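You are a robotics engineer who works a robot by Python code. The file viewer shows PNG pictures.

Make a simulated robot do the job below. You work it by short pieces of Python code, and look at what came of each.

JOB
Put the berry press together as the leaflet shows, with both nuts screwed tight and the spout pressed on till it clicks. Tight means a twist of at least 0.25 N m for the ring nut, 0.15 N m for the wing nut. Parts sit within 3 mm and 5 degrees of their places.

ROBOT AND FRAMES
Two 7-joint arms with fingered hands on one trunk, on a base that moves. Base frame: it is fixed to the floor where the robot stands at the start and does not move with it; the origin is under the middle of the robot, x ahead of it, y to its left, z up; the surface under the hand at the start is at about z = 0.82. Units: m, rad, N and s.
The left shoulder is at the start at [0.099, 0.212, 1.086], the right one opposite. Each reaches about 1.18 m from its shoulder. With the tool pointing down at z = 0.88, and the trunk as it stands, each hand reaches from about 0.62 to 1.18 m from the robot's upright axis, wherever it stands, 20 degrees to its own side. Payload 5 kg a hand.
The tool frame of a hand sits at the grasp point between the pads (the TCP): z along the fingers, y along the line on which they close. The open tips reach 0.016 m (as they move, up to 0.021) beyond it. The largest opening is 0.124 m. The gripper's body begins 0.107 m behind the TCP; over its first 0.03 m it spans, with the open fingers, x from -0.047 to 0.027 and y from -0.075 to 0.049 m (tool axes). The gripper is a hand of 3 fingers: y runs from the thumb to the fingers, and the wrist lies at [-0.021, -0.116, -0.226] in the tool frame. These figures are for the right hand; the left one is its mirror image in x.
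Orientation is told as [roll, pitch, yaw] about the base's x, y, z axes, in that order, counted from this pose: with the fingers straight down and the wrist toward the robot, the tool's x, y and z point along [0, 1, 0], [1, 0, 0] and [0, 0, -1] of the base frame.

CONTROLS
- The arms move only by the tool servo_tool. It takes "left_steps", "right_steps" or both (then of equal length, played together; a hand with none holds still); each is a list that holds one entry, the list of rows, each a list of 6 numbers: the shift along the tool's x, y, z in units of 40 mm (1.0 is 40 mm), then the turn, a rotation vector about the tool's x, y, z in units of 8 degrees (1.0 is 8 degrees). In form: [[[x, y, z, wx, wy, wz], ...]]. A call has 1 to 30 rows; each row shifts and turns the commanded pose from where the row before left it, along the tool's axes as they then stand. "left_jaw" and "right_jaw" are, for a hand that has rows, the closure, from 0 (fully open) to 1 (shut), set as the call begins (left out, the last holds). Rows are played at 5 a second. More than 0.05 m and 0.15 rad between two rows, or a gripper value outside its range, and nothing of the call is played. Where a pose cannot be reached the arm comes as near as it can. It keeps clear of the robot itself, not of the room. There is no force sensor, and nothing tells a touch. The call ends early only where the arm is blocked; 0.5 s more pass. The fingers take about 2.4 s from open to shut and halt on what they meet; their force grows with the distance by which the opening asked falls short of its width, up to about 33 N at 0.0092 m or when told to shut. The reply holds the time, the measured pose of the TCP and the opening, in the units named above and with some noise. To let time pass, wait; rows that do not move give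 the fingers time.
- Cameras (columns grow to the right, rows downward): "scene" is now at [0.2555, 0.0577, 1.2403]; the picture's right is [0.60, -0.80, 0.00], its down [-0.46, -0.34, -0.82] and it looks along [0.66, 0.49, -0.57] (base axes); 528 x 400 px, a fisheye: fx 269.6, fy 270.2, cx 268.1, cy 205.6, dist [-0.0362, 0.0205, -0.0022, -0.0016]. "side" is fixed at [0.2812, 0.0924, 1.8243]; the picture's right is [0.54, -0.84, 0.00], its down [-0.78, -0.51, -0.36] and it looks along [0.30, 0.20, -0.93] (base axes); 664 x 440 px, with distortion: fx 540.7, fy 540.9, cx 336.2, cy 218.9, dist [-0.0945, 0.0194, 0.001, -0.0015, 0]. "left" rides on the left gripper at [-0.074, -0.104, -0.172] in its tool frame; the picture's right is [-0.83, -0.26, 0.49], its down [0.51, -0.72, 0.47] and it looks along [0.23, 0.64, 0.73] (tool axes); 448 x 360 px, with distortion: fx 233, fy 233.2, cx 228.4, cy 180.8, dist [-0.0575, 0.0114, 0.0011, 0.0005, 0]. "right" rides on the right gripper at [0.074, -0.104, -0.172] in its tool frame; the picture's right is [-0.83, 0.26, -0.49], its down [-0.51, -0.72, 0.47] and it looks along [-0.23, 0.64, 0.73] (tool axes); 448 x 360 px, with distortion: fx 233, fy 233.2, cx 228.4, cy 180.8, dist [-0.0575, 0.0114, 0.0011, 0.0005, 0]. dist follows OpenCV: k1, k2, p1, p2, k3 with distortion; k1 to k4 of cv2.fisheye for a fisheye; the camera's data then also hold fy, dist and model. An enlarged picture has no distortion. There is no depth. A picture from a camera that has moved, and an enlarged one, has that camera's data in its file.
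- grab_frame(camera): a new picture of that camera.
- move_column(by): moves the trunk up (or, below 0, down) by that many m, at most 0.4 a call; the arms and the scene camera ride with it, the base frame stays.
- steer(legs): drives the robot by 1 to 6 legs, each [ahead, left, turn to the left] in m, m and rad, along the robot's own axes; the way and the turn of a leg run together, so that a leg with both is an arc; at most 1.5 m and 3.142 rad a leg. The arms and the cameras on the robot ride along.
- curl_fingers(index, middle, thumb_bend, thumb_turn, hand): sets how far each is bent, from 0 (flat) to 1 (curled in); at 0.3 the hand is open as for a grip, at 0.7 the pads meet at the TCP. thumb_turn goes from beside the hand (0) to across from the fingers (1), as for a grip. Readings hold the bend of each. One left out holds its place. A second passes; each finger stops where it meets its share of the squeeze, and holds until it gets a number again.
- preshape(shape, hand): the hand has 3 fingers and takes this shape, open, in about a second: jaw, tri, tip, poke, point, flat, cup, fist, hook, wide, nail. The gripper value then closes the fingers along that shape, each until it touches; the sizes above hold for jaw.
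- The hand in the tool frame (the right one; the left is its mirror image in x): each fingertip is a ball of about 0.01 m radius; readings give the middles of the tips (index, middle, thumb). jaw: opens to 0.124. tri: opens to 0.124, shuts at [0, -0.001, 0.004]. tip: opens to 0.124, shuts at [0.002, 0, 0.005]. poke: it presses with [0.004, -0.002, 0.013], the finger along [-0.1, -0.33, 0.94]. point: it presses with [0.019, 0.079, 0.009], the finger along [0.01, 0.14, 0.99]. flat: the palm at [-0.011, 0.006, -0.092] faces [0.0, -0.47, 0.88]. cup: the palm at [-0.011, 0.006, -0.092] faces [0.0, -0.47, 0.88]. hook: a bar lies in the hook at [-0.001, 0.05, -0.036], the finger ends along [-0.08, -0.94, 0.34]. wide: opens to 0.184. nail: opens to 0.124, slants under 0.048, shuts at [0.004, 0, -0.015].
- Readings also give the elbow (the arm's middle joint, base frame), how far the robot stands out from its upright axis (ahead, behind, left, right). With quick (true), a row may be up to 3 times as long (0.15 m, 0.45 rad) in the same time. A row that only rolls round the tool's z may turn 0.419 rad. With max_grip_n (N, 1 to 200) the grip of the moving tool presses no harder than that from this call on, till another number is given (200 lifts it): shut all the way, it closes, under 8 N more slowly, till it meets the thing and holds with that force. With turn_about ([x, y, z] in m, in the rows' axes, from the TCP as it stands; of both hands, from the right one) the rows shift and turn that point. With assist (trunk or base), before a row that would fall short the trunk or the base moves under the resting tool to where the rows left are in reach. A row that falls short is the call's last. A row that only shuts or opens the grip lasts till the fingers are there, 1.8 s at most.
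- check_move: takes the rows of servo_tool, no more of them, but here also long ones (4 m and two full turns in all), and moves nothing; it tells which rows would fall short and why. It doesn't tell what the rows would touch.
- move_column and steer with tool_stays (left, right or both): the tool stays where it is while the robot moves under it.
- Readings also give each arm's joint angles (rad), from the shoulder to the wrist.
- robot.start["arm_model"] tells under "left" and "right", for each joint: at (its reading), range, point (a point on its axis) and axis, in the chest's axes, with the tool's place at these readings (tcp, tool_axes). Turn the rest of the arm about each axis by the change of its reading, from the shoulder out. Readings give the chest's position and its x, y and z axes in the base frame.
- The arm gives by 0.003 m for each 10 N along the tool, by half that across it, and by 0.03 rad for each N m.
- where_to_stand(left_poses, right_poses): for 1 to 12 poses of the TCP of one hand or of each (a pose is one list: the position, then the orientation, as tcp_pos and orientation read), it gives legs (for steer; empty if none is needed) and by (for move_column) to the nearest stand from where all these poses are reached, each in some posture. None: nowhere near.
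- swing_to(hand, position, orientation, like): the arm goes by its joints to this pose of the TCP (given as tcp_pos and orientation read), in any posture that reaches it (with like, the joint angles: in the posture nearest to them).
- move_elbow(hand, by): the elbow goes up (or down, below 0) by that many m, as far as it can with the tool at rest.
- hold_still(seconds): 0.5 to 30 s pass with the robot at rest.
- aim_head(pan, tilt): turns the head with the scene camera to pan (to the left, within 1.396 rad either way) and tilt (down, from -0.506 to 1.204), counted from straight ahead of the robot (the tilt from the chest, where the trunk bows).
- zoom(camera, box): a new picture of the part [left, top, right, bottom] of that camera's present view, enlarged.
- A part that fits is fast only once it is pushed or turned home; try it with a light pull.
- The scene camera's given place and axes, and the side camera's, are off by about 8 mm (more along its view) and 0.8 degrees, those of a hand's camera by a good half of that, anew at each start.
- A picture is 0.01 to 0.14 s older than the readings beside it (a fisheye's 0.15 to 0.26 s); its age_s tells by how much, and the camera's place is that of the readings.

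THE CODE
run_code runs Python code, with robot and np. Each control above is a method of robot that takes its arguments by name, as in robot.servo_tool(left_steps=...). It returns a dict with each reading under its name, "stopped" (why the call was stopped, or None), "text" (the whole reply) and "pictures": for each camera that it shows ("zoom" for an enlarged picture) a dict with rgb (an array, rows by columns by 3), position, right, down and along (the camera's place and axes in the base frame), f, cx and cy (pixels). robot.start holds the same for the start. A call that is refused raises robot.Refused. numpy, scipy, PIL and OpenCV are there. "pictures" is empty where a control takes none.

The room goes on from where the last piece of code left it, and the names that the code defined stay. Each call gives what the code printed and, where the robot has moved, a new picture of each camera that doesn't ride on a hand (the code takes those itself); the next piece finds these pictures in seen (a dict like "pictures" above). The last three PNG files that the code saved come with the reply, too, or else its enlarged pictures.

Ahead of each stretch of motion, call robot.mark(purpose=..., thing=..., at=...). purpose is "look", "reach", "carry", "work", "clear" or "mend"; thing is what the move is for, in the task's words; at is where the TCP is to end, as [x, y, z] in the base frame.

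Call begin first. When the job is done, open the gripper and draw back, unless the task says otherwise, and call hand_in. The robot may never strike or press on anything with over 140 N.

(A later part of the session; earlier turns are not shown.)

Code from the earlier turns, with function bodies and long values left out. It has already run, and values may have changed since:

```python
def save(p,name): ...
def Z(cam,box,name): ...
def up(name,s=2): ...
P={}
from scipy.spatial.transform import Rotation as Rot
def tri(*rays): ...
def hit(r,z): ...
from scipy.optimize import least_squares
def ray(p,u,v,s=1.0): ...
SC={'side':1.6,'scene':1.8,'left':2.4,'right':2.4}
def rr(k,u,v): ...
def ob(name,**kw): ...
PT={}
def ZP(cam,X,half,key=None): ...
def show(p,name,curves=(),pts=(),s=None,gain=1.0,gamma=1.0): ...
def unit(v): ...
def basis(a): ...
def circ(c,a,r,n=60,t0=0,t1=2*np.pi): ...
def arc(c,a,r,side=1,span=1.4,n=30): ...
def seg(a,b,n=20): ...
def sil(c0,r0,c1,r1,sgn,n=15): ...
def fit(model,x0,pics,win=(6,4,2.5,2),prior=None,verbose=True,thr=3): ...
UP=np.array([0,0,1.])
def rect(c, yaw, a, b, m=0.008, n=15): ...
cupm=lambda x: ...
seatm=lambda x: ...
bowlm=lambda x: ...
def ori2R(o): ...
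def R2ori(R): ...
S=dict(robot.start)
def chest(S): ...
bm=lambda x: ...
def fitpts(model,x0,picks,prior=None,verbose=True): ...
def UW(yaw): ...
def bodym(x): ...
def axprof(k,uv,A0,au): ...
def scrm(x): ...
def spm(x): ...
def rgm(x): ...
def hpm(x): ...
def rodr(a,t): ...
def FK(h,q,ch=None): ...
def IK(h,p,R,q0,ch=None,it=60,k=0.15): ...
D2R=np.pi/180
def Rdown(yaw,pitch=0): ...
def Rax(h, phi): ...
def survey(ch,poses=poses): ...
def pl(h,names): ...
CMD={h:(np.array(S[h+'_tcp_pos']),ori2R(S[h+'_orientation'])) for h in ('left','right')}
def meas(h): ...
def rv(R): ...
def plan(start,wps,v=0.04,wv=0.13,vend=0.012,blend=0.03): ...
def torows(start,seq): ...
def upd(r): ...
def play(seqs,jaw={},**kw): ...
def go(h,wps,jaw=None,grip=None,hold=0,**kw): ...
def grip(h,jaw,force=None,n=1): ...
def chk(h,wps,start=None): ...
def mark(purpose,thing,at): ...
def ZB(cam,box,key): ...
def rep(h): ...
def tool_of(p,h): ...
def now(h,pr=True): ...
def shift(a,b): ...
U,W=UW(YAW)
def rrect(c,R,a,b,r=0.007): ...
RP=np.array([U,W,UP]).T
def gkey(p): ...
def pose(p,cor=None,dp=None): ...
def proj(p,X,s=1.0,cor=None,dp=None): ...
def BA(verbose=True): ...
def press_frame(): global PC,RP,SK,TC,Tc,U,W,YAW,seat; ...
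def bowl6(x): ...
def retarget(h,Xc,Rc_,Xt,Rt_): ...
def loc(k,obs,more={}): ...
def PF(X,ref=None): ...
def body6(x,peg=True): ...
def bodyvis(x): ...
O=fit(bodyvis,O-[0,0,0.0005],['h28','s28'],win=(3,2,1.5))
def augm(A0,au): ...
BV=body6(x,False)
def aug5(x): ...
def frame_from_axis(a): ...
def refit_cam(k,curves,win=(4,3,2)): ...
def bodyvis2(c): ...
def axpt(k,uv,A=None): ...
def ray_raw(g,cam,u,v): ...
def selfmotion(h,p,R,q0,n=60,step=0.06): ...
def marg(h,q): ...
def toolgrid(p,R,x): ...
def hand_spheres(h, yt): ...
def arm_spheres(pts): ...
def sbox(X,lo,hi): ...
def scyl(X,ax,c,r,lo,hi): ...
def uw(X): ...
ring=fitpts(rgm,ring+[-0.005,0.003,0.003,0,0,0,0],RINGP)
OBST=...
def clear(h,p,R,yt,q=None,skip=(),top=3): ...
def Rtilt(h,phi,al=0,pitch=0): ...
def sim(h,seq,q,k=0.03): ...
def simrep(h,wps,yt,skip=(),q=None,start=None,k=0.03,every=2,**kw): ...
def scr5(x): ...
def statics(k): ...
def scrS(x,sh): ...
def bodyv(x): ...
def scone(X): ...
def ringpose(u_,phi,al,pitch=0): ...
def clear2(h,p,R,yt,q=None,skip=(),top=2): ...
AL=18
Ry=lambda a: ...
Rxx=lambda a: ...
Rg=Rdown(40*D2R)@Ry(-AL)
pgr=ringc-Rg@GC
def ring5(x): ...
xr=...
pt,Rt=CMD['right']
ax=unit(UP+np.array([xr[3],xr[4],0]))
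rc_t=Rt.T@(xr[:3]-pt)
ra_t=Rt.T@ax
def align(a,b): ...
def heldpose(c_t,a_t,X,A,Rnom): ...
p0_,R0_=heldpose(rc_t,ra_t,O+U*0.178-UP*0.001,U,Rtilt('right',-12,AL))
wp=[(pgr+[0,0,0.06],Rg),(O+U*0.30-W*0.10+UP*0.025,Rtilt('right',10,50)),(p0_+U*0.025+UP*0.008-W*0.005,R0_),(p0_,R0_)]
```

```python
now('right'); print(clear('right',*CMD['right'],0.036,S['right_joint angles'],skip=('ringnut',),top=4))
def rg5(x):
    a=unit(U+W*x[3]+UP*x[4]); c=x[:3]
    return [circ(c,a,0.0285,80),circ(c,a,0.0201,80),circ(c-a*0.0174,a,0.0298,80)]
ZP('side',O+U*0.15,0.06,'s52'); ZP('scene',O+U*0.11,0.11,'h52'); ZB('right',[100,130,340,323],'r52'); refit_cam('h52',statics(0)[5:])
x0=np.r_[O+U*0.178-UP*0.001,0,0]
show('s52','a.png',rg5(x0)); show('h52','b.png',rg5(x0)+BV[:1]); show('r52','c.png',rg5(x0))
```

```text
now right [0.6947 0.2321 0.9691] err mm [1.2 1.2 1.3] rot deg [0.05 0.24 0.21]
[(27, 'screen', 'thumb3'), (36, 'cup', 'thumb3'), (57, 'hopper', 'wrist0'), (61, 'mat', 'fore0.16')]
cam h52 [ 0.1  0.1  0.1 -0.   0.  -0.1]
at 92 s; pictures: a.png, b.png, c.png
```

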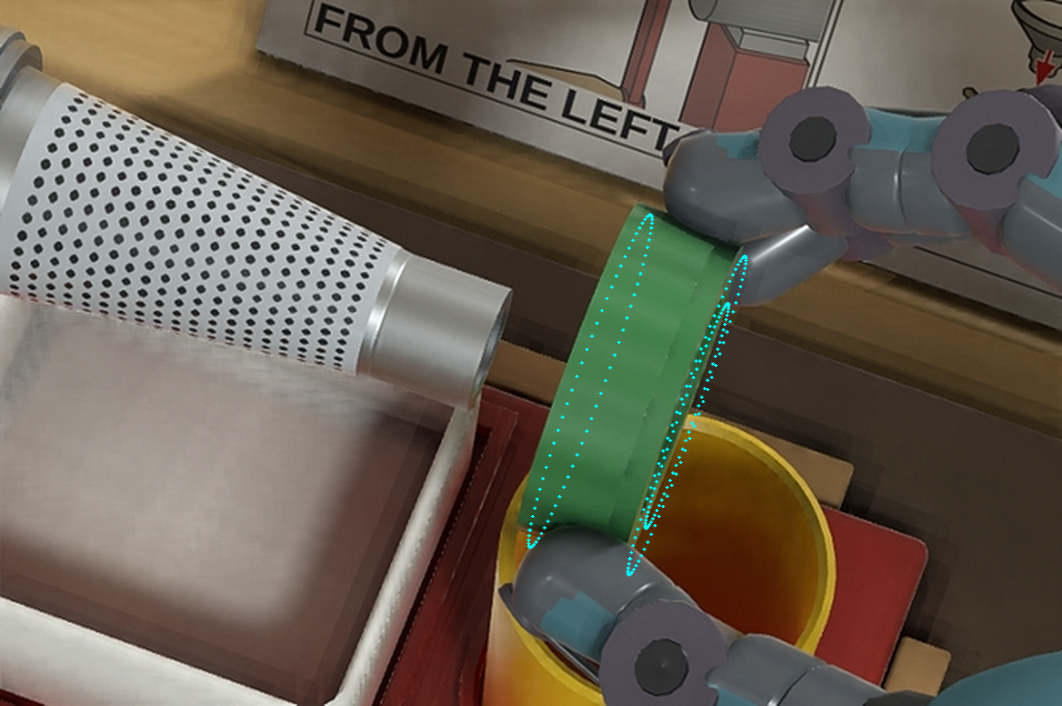

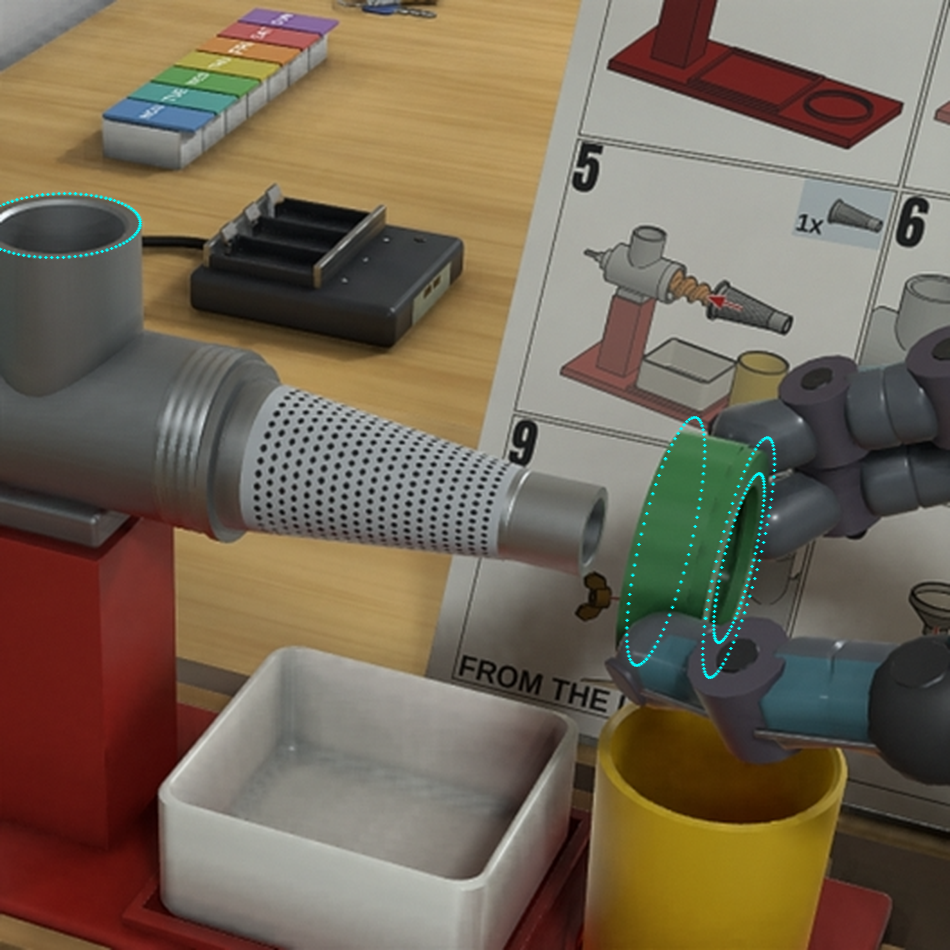

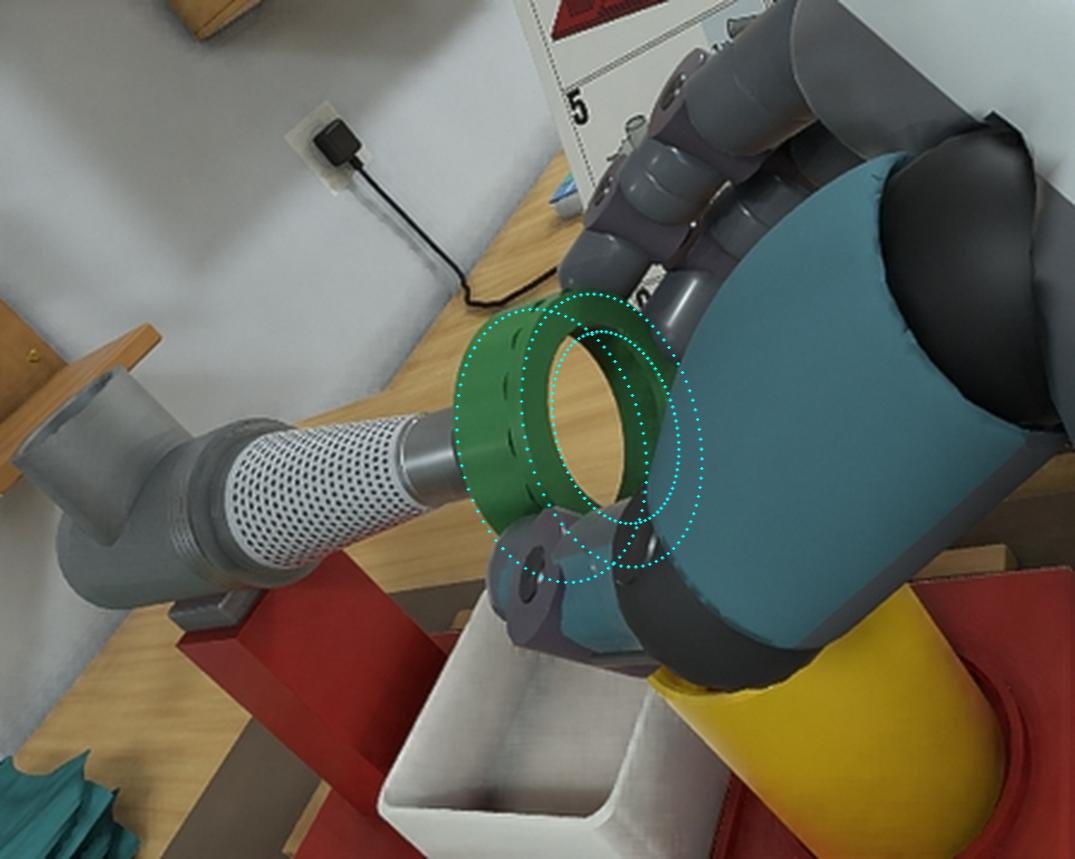

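```python
ZP('scene',O+U*0.165,0.055,'h53'); ZP('side',O+U*0.168,0.042,'s53')
show('s53','a.png',gamma=0.8); show('h53','b.png',gamma=0.7)
```

```text
at 92 s; pictures: a.png, b.png
```

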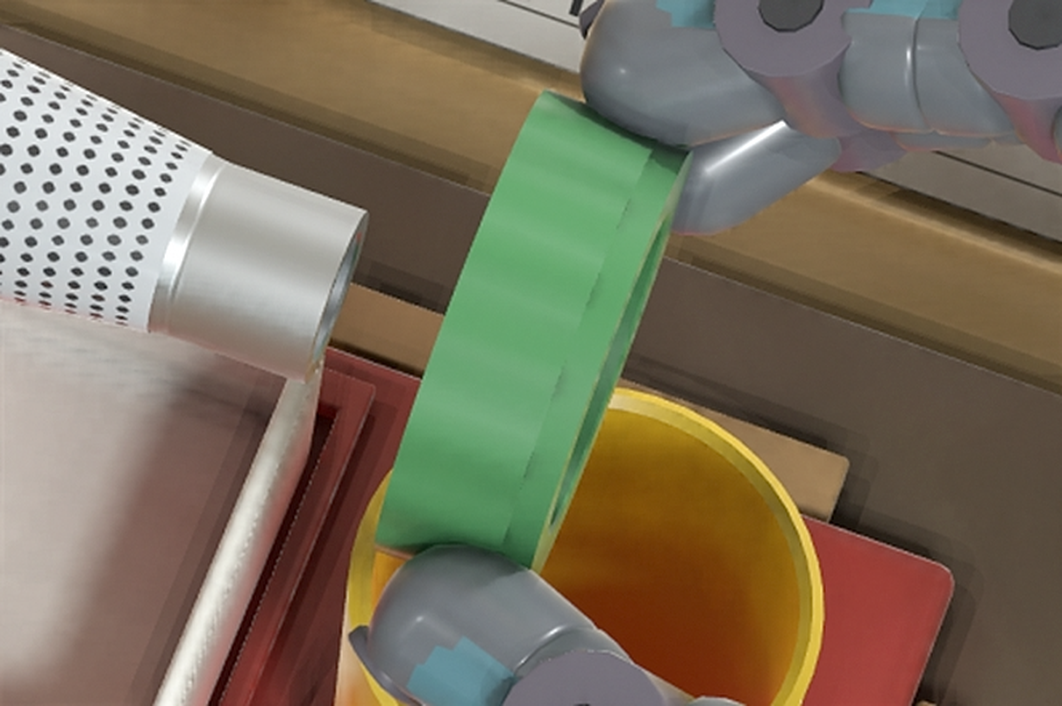

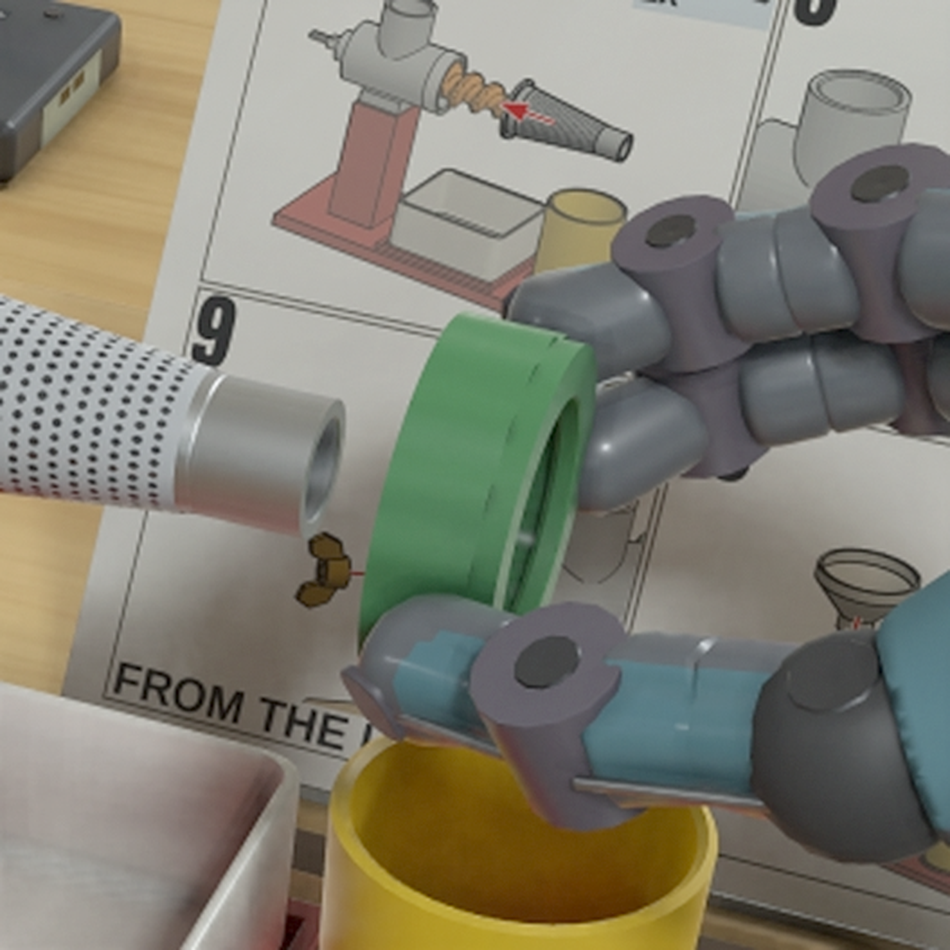

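```python
def rgS(x,L=0.0185):
    a=unit(U+W*x[3]+UP*x[4]); c=x[:3]
    return [circ(c,a,0.0285,120),circ(c,a,0.0201,80),circ(c-a*L,a,0.0298,120)]+[sil(c-a*L,0.0298,c-a*0.005,0.0298,g,5) for g in(1,-1)]
def fitsets(model,x0,sets,prior=None):
    """sets: list of (pic, curve index or list, points)"""
    x0=np.array(x0,float)
    def f(x):
        cs=model(x); r=[]
        for k,ii,L in sets:
            p=P[k]; o=pose(p)[0]; C=[proj(p,cs[i](o) if callable(cs[i]) else cs[i],SC[p['cam']]) for i in np.atleast_1d(ii)]
            A=np.concatenate([c[:-1] for c in C]); D=np.concatenate([c[1:] for c in C])-A; n=(D*D).sum(1)+1e-12
            for q in np.array(L,float):
                t=np.clip(((q-A)*D).sum(1)/n,0,1); d=np.linalg.norm(A+t[:,None]*D-q,axis=1); j=np.argmin(d); r.append(d[j]*np.sign(D[j,0]*(q-A[j])[1]-D[j,1]*(q-A[j])[0]))
        if prior is not None: r+=list((x-x0)/np.asarray(prior))
        return np.array(r)
    s=least_squares(f,x0,x_scale=0.001,loss='soft_l1',f_scale=2); print('fit',s.x,'res',np.round(s.fun,1)); return s.x
x=fitsets(lambda x:rgS(x[:5],x[5]),np.r_[O+U*0.178+W*0.002-UP*0.004,0,0,0.0185],[
 ('s53',2,[(540,97),(500,180),(455,295),(410,415),(381,520)]),('s53',[3,4],[(565,95),(582,102),(385,550),(410,556)]),('s53',0,[(692,155),(660,265),(600,430),(548,556)]),
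 ('h53',2,[(450,320),(415,385),(385,475),(365,570),(359,630)]),('h53',[3,4],[(480,314),(530,326)]),('h53',0,[(583,343),(595,380),(583,470),(560,580)]),('h53',1,[(573,397),(579,440),(548,570),(545,445),(515,550)])])
xr=x[:5]; RL=x[5]; print(PF(xr[:3]),xr[3:]/D2R,RL)
st=tri(rr('s53',340,296),rr('h53',323,466)); print('screen tip',PF(st[0]),st[1])
show('s53','a.png',rgS(xr,RL),gamma=0.8); show('h53','b.png',rgS(xr,RL),gamma=0.7)
```

```text
fit [ 0.6994  0.2325  0.9601 -0.0008 -0.0094  0.0187] res [-1.  -1.6 -2.5  0.1 -1.2  1.3  2.2 -3.9 -6.8  1.1  0.4  0.1  0.4  1.   1.6  2.1  1.6  1.1  1.7  3.   1.5 -1.3 -2.2  1.9  1.8 -0.5 -3.7 -0.8 -2. ]
[176.2   5.2  -7.6] [-0.0469 -0.5412] 0.018690614448784122
screen tip [142.9   0.2  -2.2] [0.0001, 0.0001]
at 92 s; pictures: a.png, b.png
```

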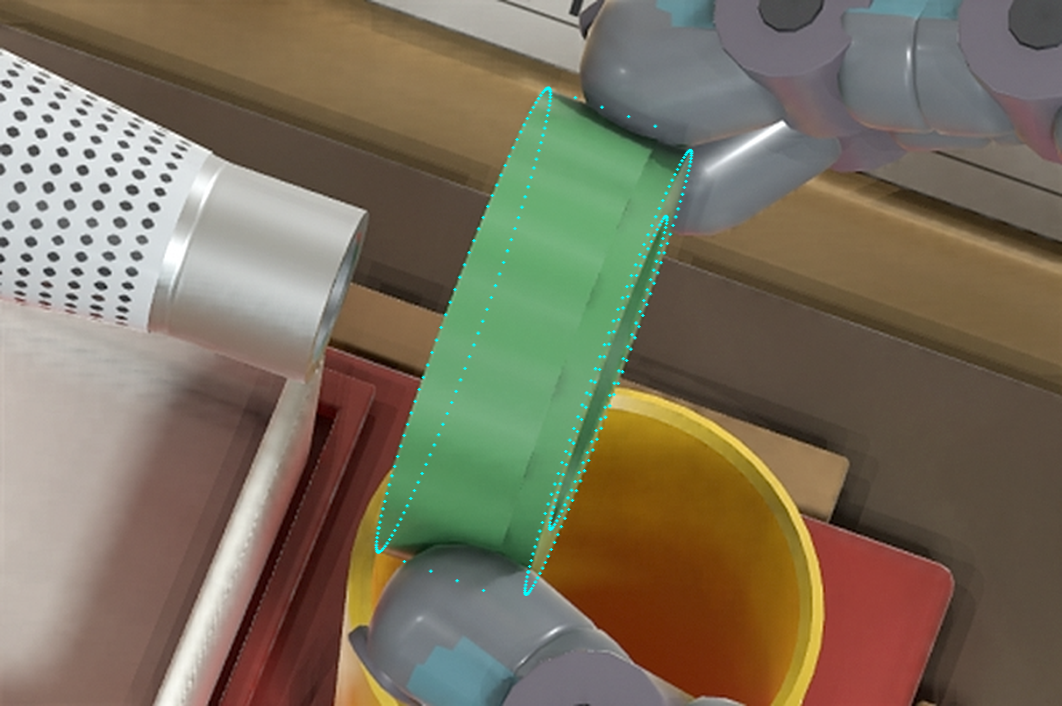

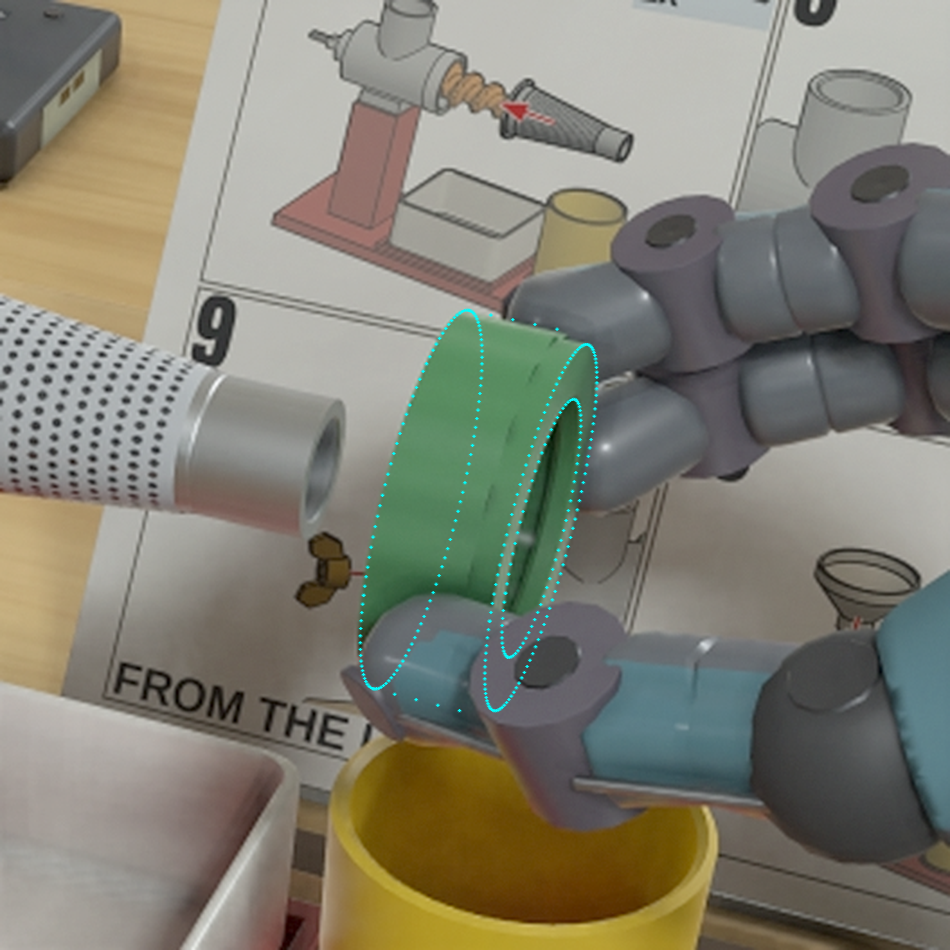

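```python
print(S.keys())
ZP('side',O+U*0.15,0.07,'s54'); ZP('scene',O+U*0.15,0.07,'h54')
show('s54','a.png',rgS(xr,0.0187)); show('h54','b.png',rgS(xr,0.0187))
```

```text
dict_keys(['stopped', 'text', 'clock', 'left_tcp_pos', 'left_orientation', 'left_gripper_width', 'left_shape', 'left_bend', 'left_fingertips', 'left_joint angles', 'left_elbow', 'right_tcp_pos', 'right_orientation', 'right_gripper_width', 'right_shape', 'right_bend', 'right_fingertips', 'right_joint angles', 'right_elbow', 'trunk travel left (down, up)', 'robot x, y, heading', 'stands out', 'chest position', 'chest axes', 'head pan, tilt', 'pictures', 'arm_model', "right joints allow a turn about the tool's z of", "left joints allow a turn about the tool's z of"])
at 92 s; pictures: a.png, b.png
```

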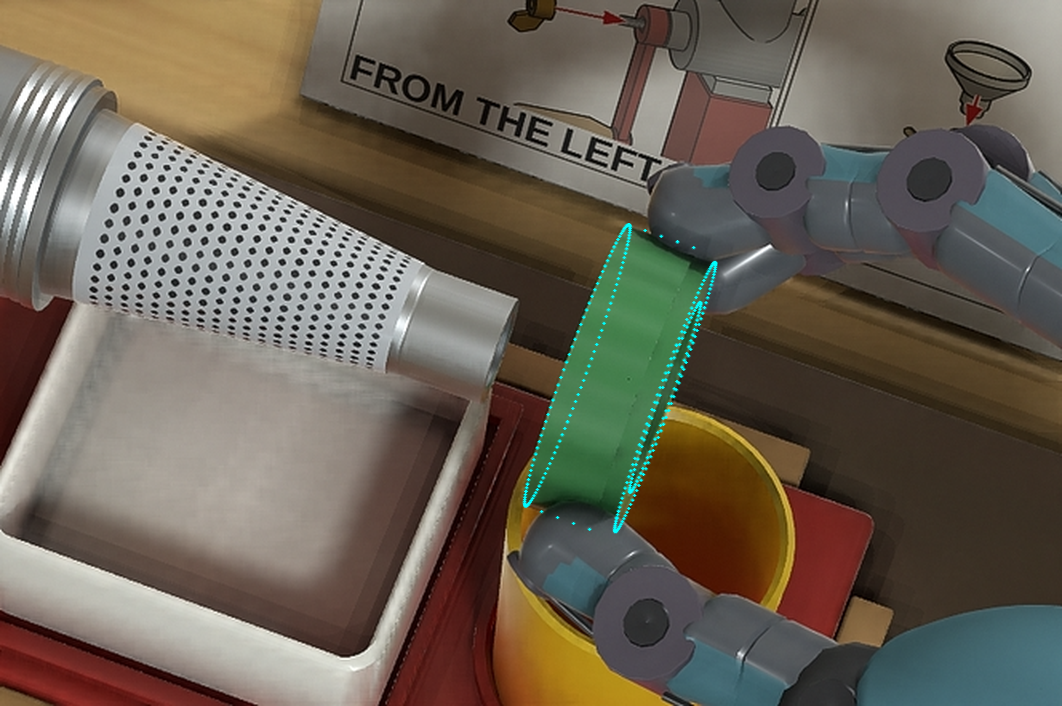

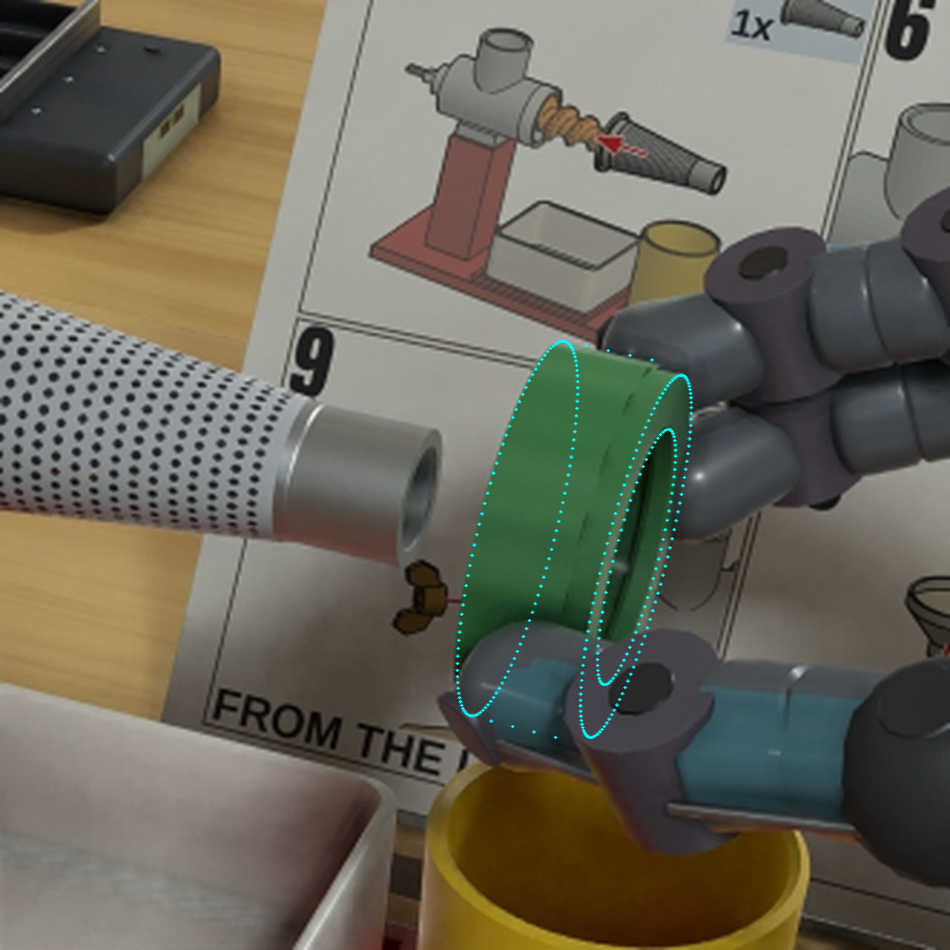

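```python
p,R=CMD['right']
a=unit(U+W*xr[3]+UP*xr[4])
NC=R.T@(xr[:3]-p); NA=R.T@a
print('nut face centre in tool',NC*1000,'axis',NA, 'mid',(NC-NA*0.009)*1000)
print(S['right_fingertips'],S['right_gripper_width'])
pm,Rm=meas('right')
for t in np.array(S['right_fingertips']).reshape(-1,3): print(np.round(t,4))
Rc=frame_from_axis(a)
w1=retarget('right',xr[:3],Rc,O+U*0.150-UP*0.0012,RP)
w2=retarget('right',xr[:3],Rc,O+U*0.088-UP*0.0010,RP)
print(PF(w1[0]),PF(w2[0]))
OBST.pop('ringnut',None)
print(list(OBST))
simrep('right',[w1,w2],0.04)
```

```text
nut face centre in tool [-8.2044  4.4073  3.3675] axis [-0.3169  0.0338 -0.9478] mid [-5.3521  4.1033 11.8982]
[[0.0085, 0.0369, 0.0051], [-0.0146, 0.035, 0.0048], [-0.0003, -0.0351, 0.003]] 0.049
[0.0085 0.0369 0.0051]
[-0.0146  0.035   0.0048]
[-0.0003 -0.0351  0.003 ]
[150.4  -6.2   6.5] [88.4 -6.2  6.7]
['table', 'mat', 'base', 'post', 'barrel', 'neck', 'boss', 'bowl', 'cup', 'hopper', 'spout', 'wing', 'knob', 'block', 'cloth', 'shelf', 'mill', 'wall', 'leaflet', 'screen']
0 [157.3  -4.4   4.3] e0.000 m0.51 elb [ 0.48 -0.4   0.88] [(19, 'screen', 'idx2'), (43, 'cup', 'thumb3')]
2 [103.8  -6.2   6.7] e0.000 m0.54 elb [ 0.5  -0.35  0.87] [(13, 'screen', 'mid2'), (34, 'mat', 'fore0.23')]
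3 [88.4 -6.2  6.7] e0.000 m0.56 elb [ 0.5  -0.33  0.86] [(11, 'screen', 'mid2'), (27, 'barrel', 'idx2')]
at 92 s; pictures: none, as the robot has not moved
```

```python
pm,Rm=meas('right')
T=[pm+Rm@np.array(t) for t in S['right_fingertips']]
ZP('side',O+U*0.16,0.12,'s55'); ZP('scene',O+U*0.11,0.14,'h55')
refit_cam('h55',statics(0)[5:])
def ball(c,r): 
    return lambda o: circ(c,unit(o-c),r,40)
show('s54','a.png',[ball(t,0.01) for t in T],T+[pm]); show('h54','b.png',[ball(t,0.01) for t in T],T+[pm])
show('h55','c.png',statics(0)+rgS(xr,0.0187))
```

```text
cam h55 [ 0.1 -0.   0.1  0.   0.1 -0.1]
at 92 s; pictures: a.png, b.png, c.png
```

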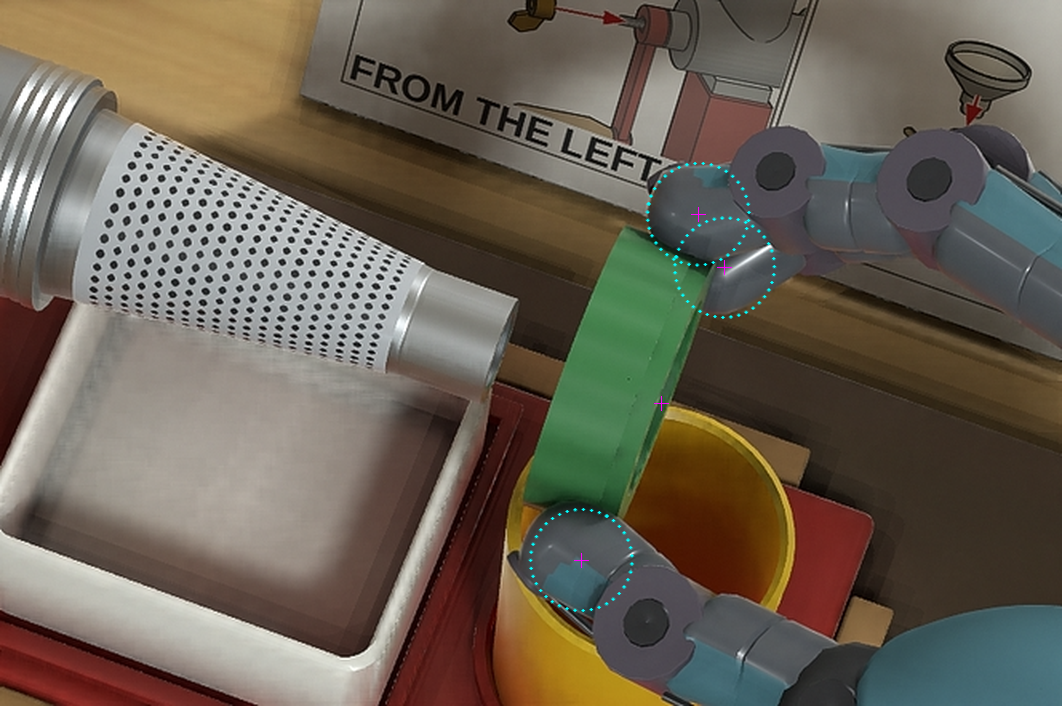

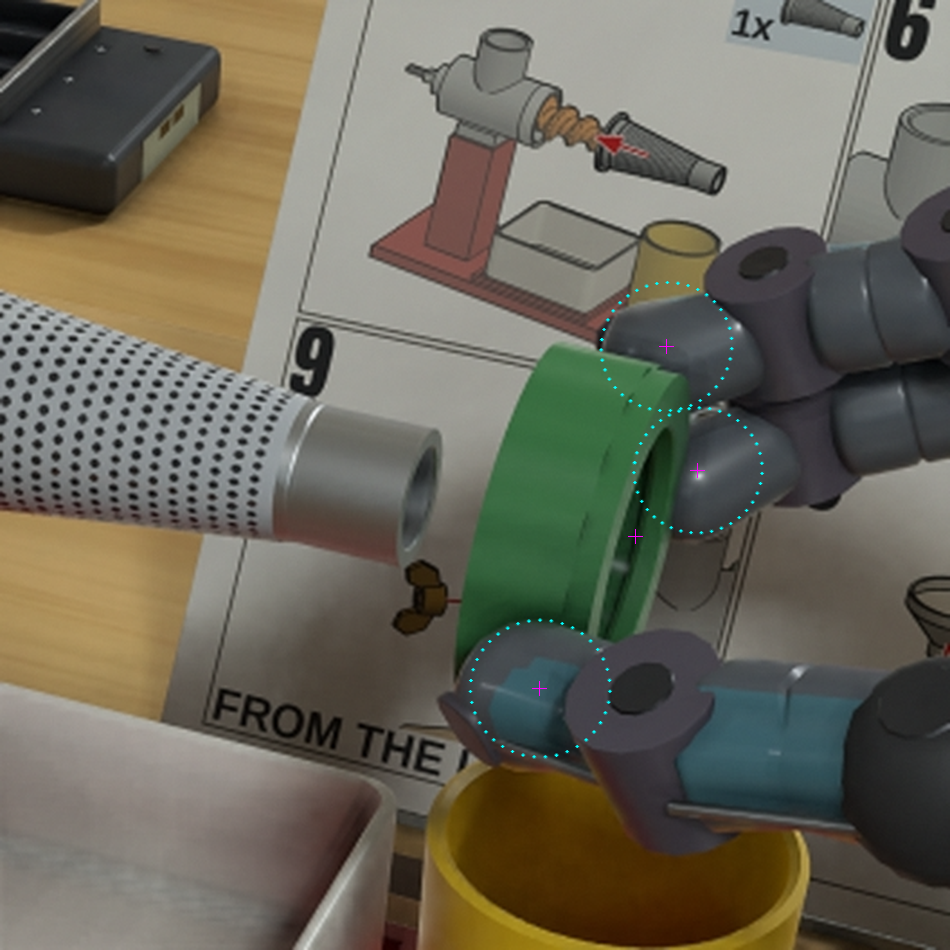

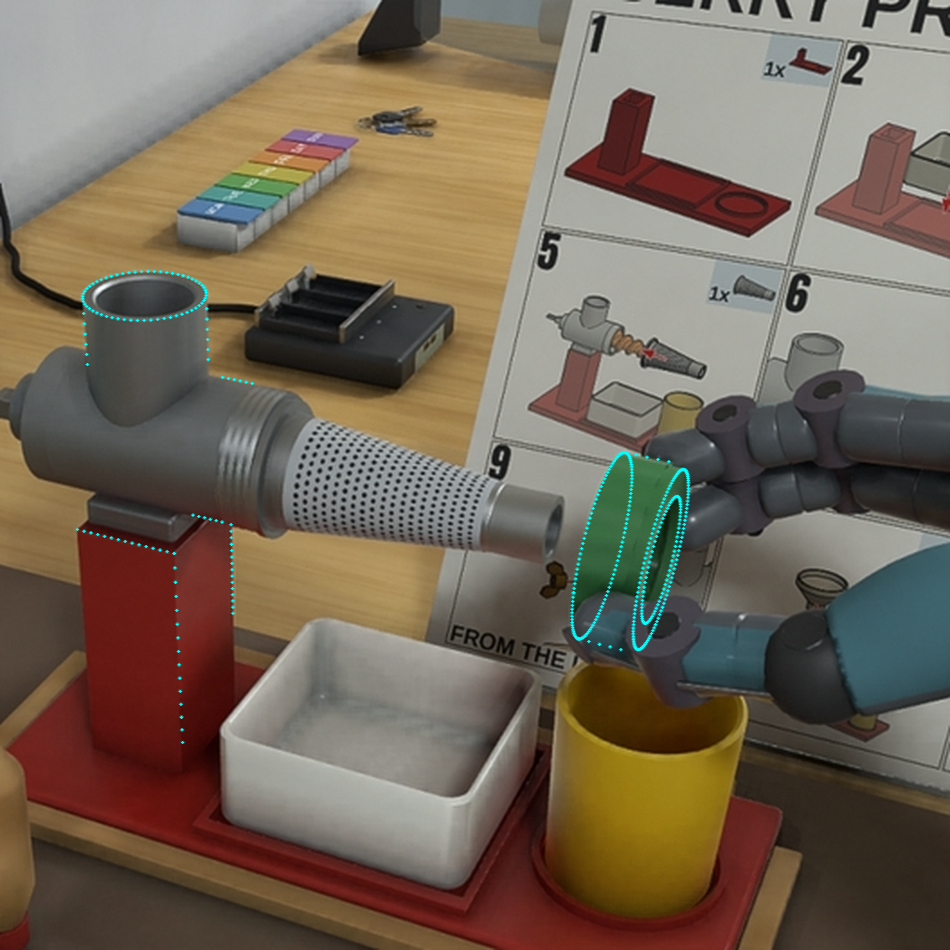

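```python
for t in T:
    d=t-xr[:3]; ax=d@a; print(PF(t),'axial',round(ax*1000,1),'radial',round(np.linalg.norm(d-ax*a)*1000,1))
ZP('right',xr[:3],0.055,'r56')
show('r56','a.png',rgS(xr,0.0187)+[ball(t,0.01) for t in T],T,gamma=0.7)
show('r56','b.png',gamma=0.7)
ZP('scene',xr[:3],0.042,'h56'); show('h56','c.png',gamma=0.8)
```

```text
[170.2  35.3  13.1] axial -6.2 radial 36.5
[177.5  37.7  -8.8] axial 1.3 radial 32.5
[172.7 -33.7  -9.3] axial -3.5 radial 38.9
at 92 s; pictures: a.png, b.png, c.png
```

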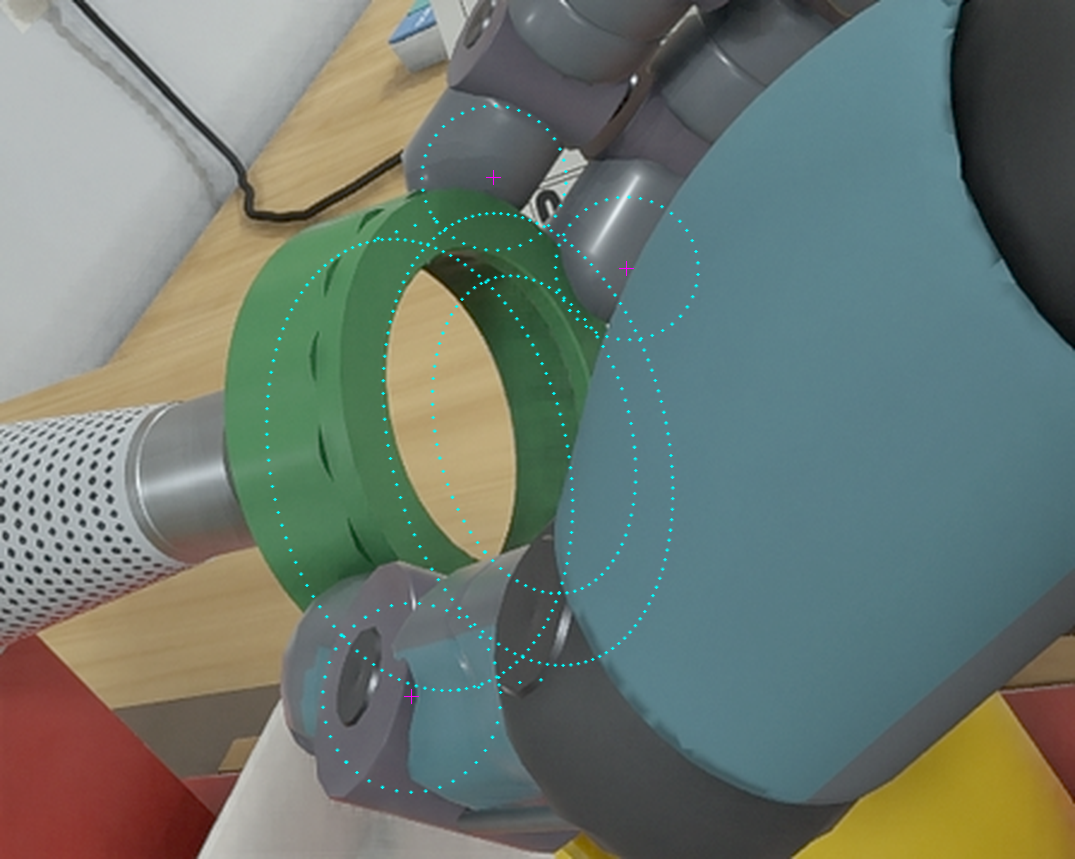

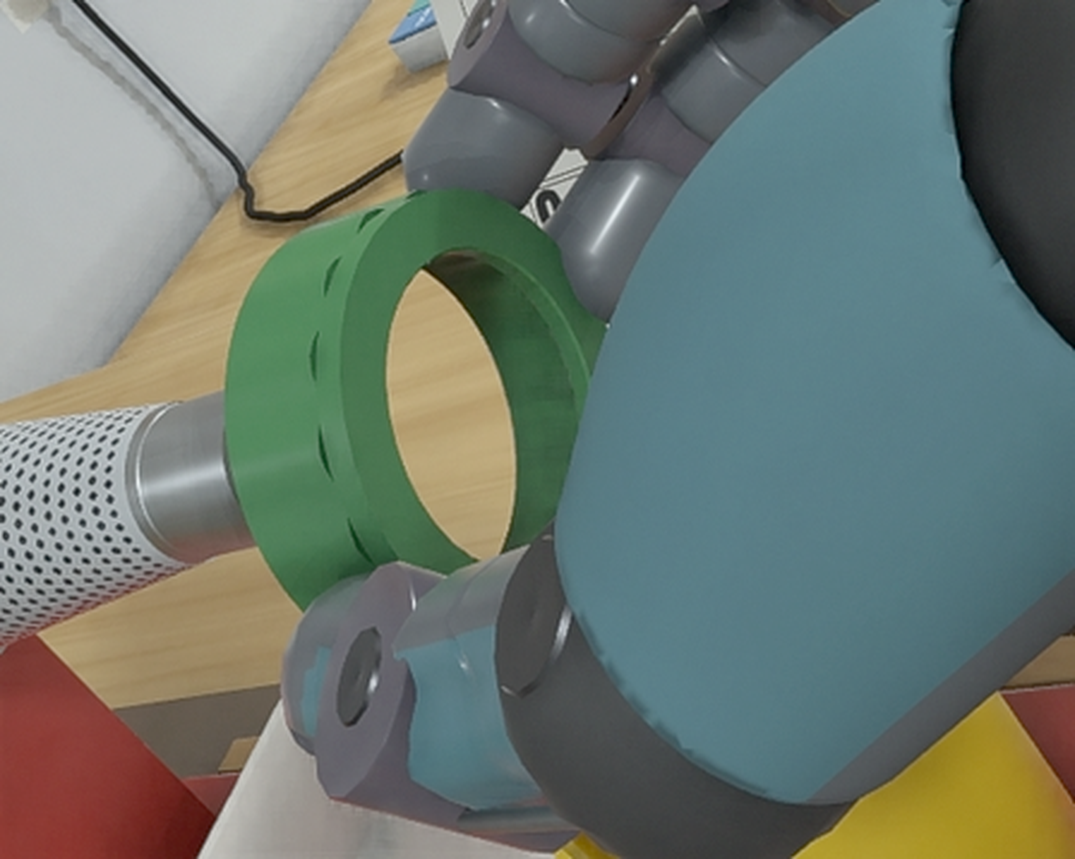

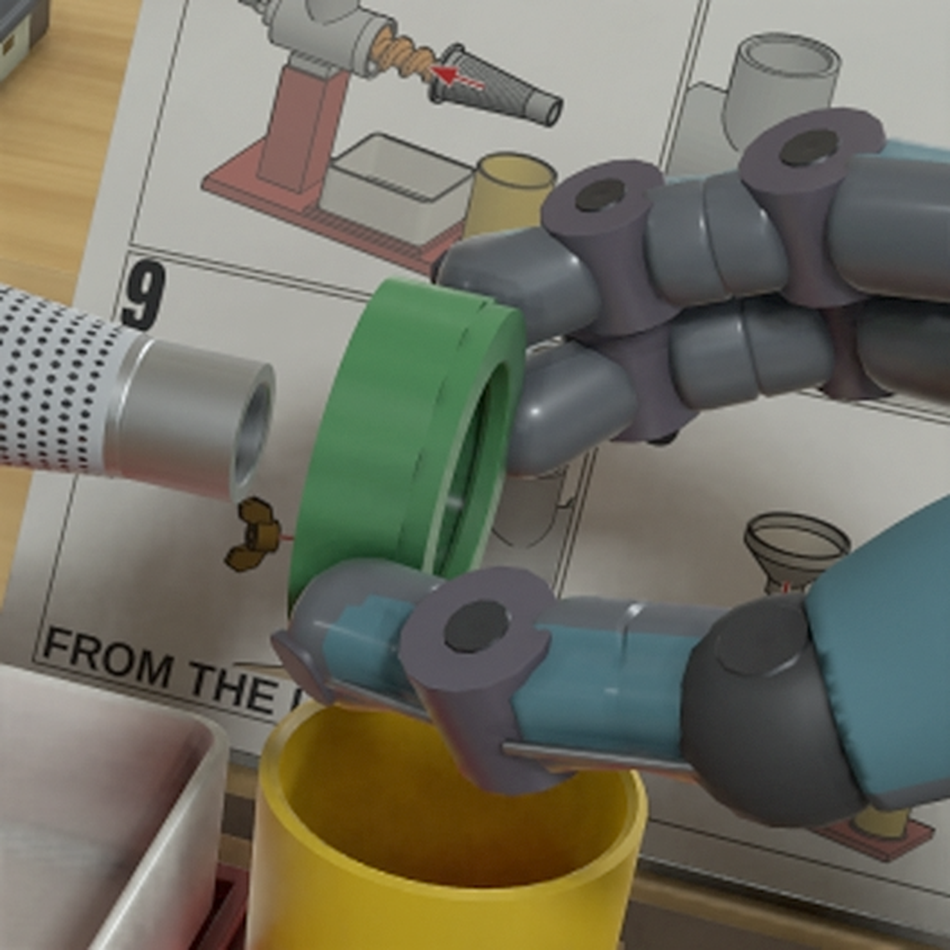

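```python
w1=retarget('right',xr[:3],Rc,O+U*0.160-UP*0.0020+W*0.0005,RP)
w2=retarget('right',xr[:3],Rc,O+U*0.086-UP*0.0015+W*0.0005,RP)
mark('carry','ring nut',w2[0])
go('right',[w1,w2],hold=3,v=0.025,blend=0.008)
ZP('side',O+U*0.075,0.06,'s57'); ZP('scene',O+U*0.055,0.085,'h57'); refit_cam('h57',statics(0)[5:])
x1=np.r_[O+U*0.086-UP*0.0015+W*0.0005,0,0]
show('s57','a.png',rgS(x1,0.0187)); show('h57','b.png',rgS(x1,0.0187)+statics(0))
ZP('right',O+U*0.07,0.06,'r57'); show('r57','c.png',rgS(x1,0.0187)+statics(0),gamma=0.7)
```

```text
right t 93.4 tcp [0.6728 0.3205 0.9742] err mm [0.9 1.8 0.3] rot deg [ 0.04 -0.02  0.1 ] w 0.049 q [1.667, 0.319, -1.183, 1.955, 0.372, -0.632, 1.939] elbow [0.5032, -0.3318, 0.8581] chest [0.0823, 0.0002, 1.0973] [-0.0034, -0.0049, 0.0] stopped None
cam h57 [ 0.1  0.1  0.1 -0.1 -0.1 -0.1]
at 93 s; pictures: scene, side, a.png, b.png, c.png
```

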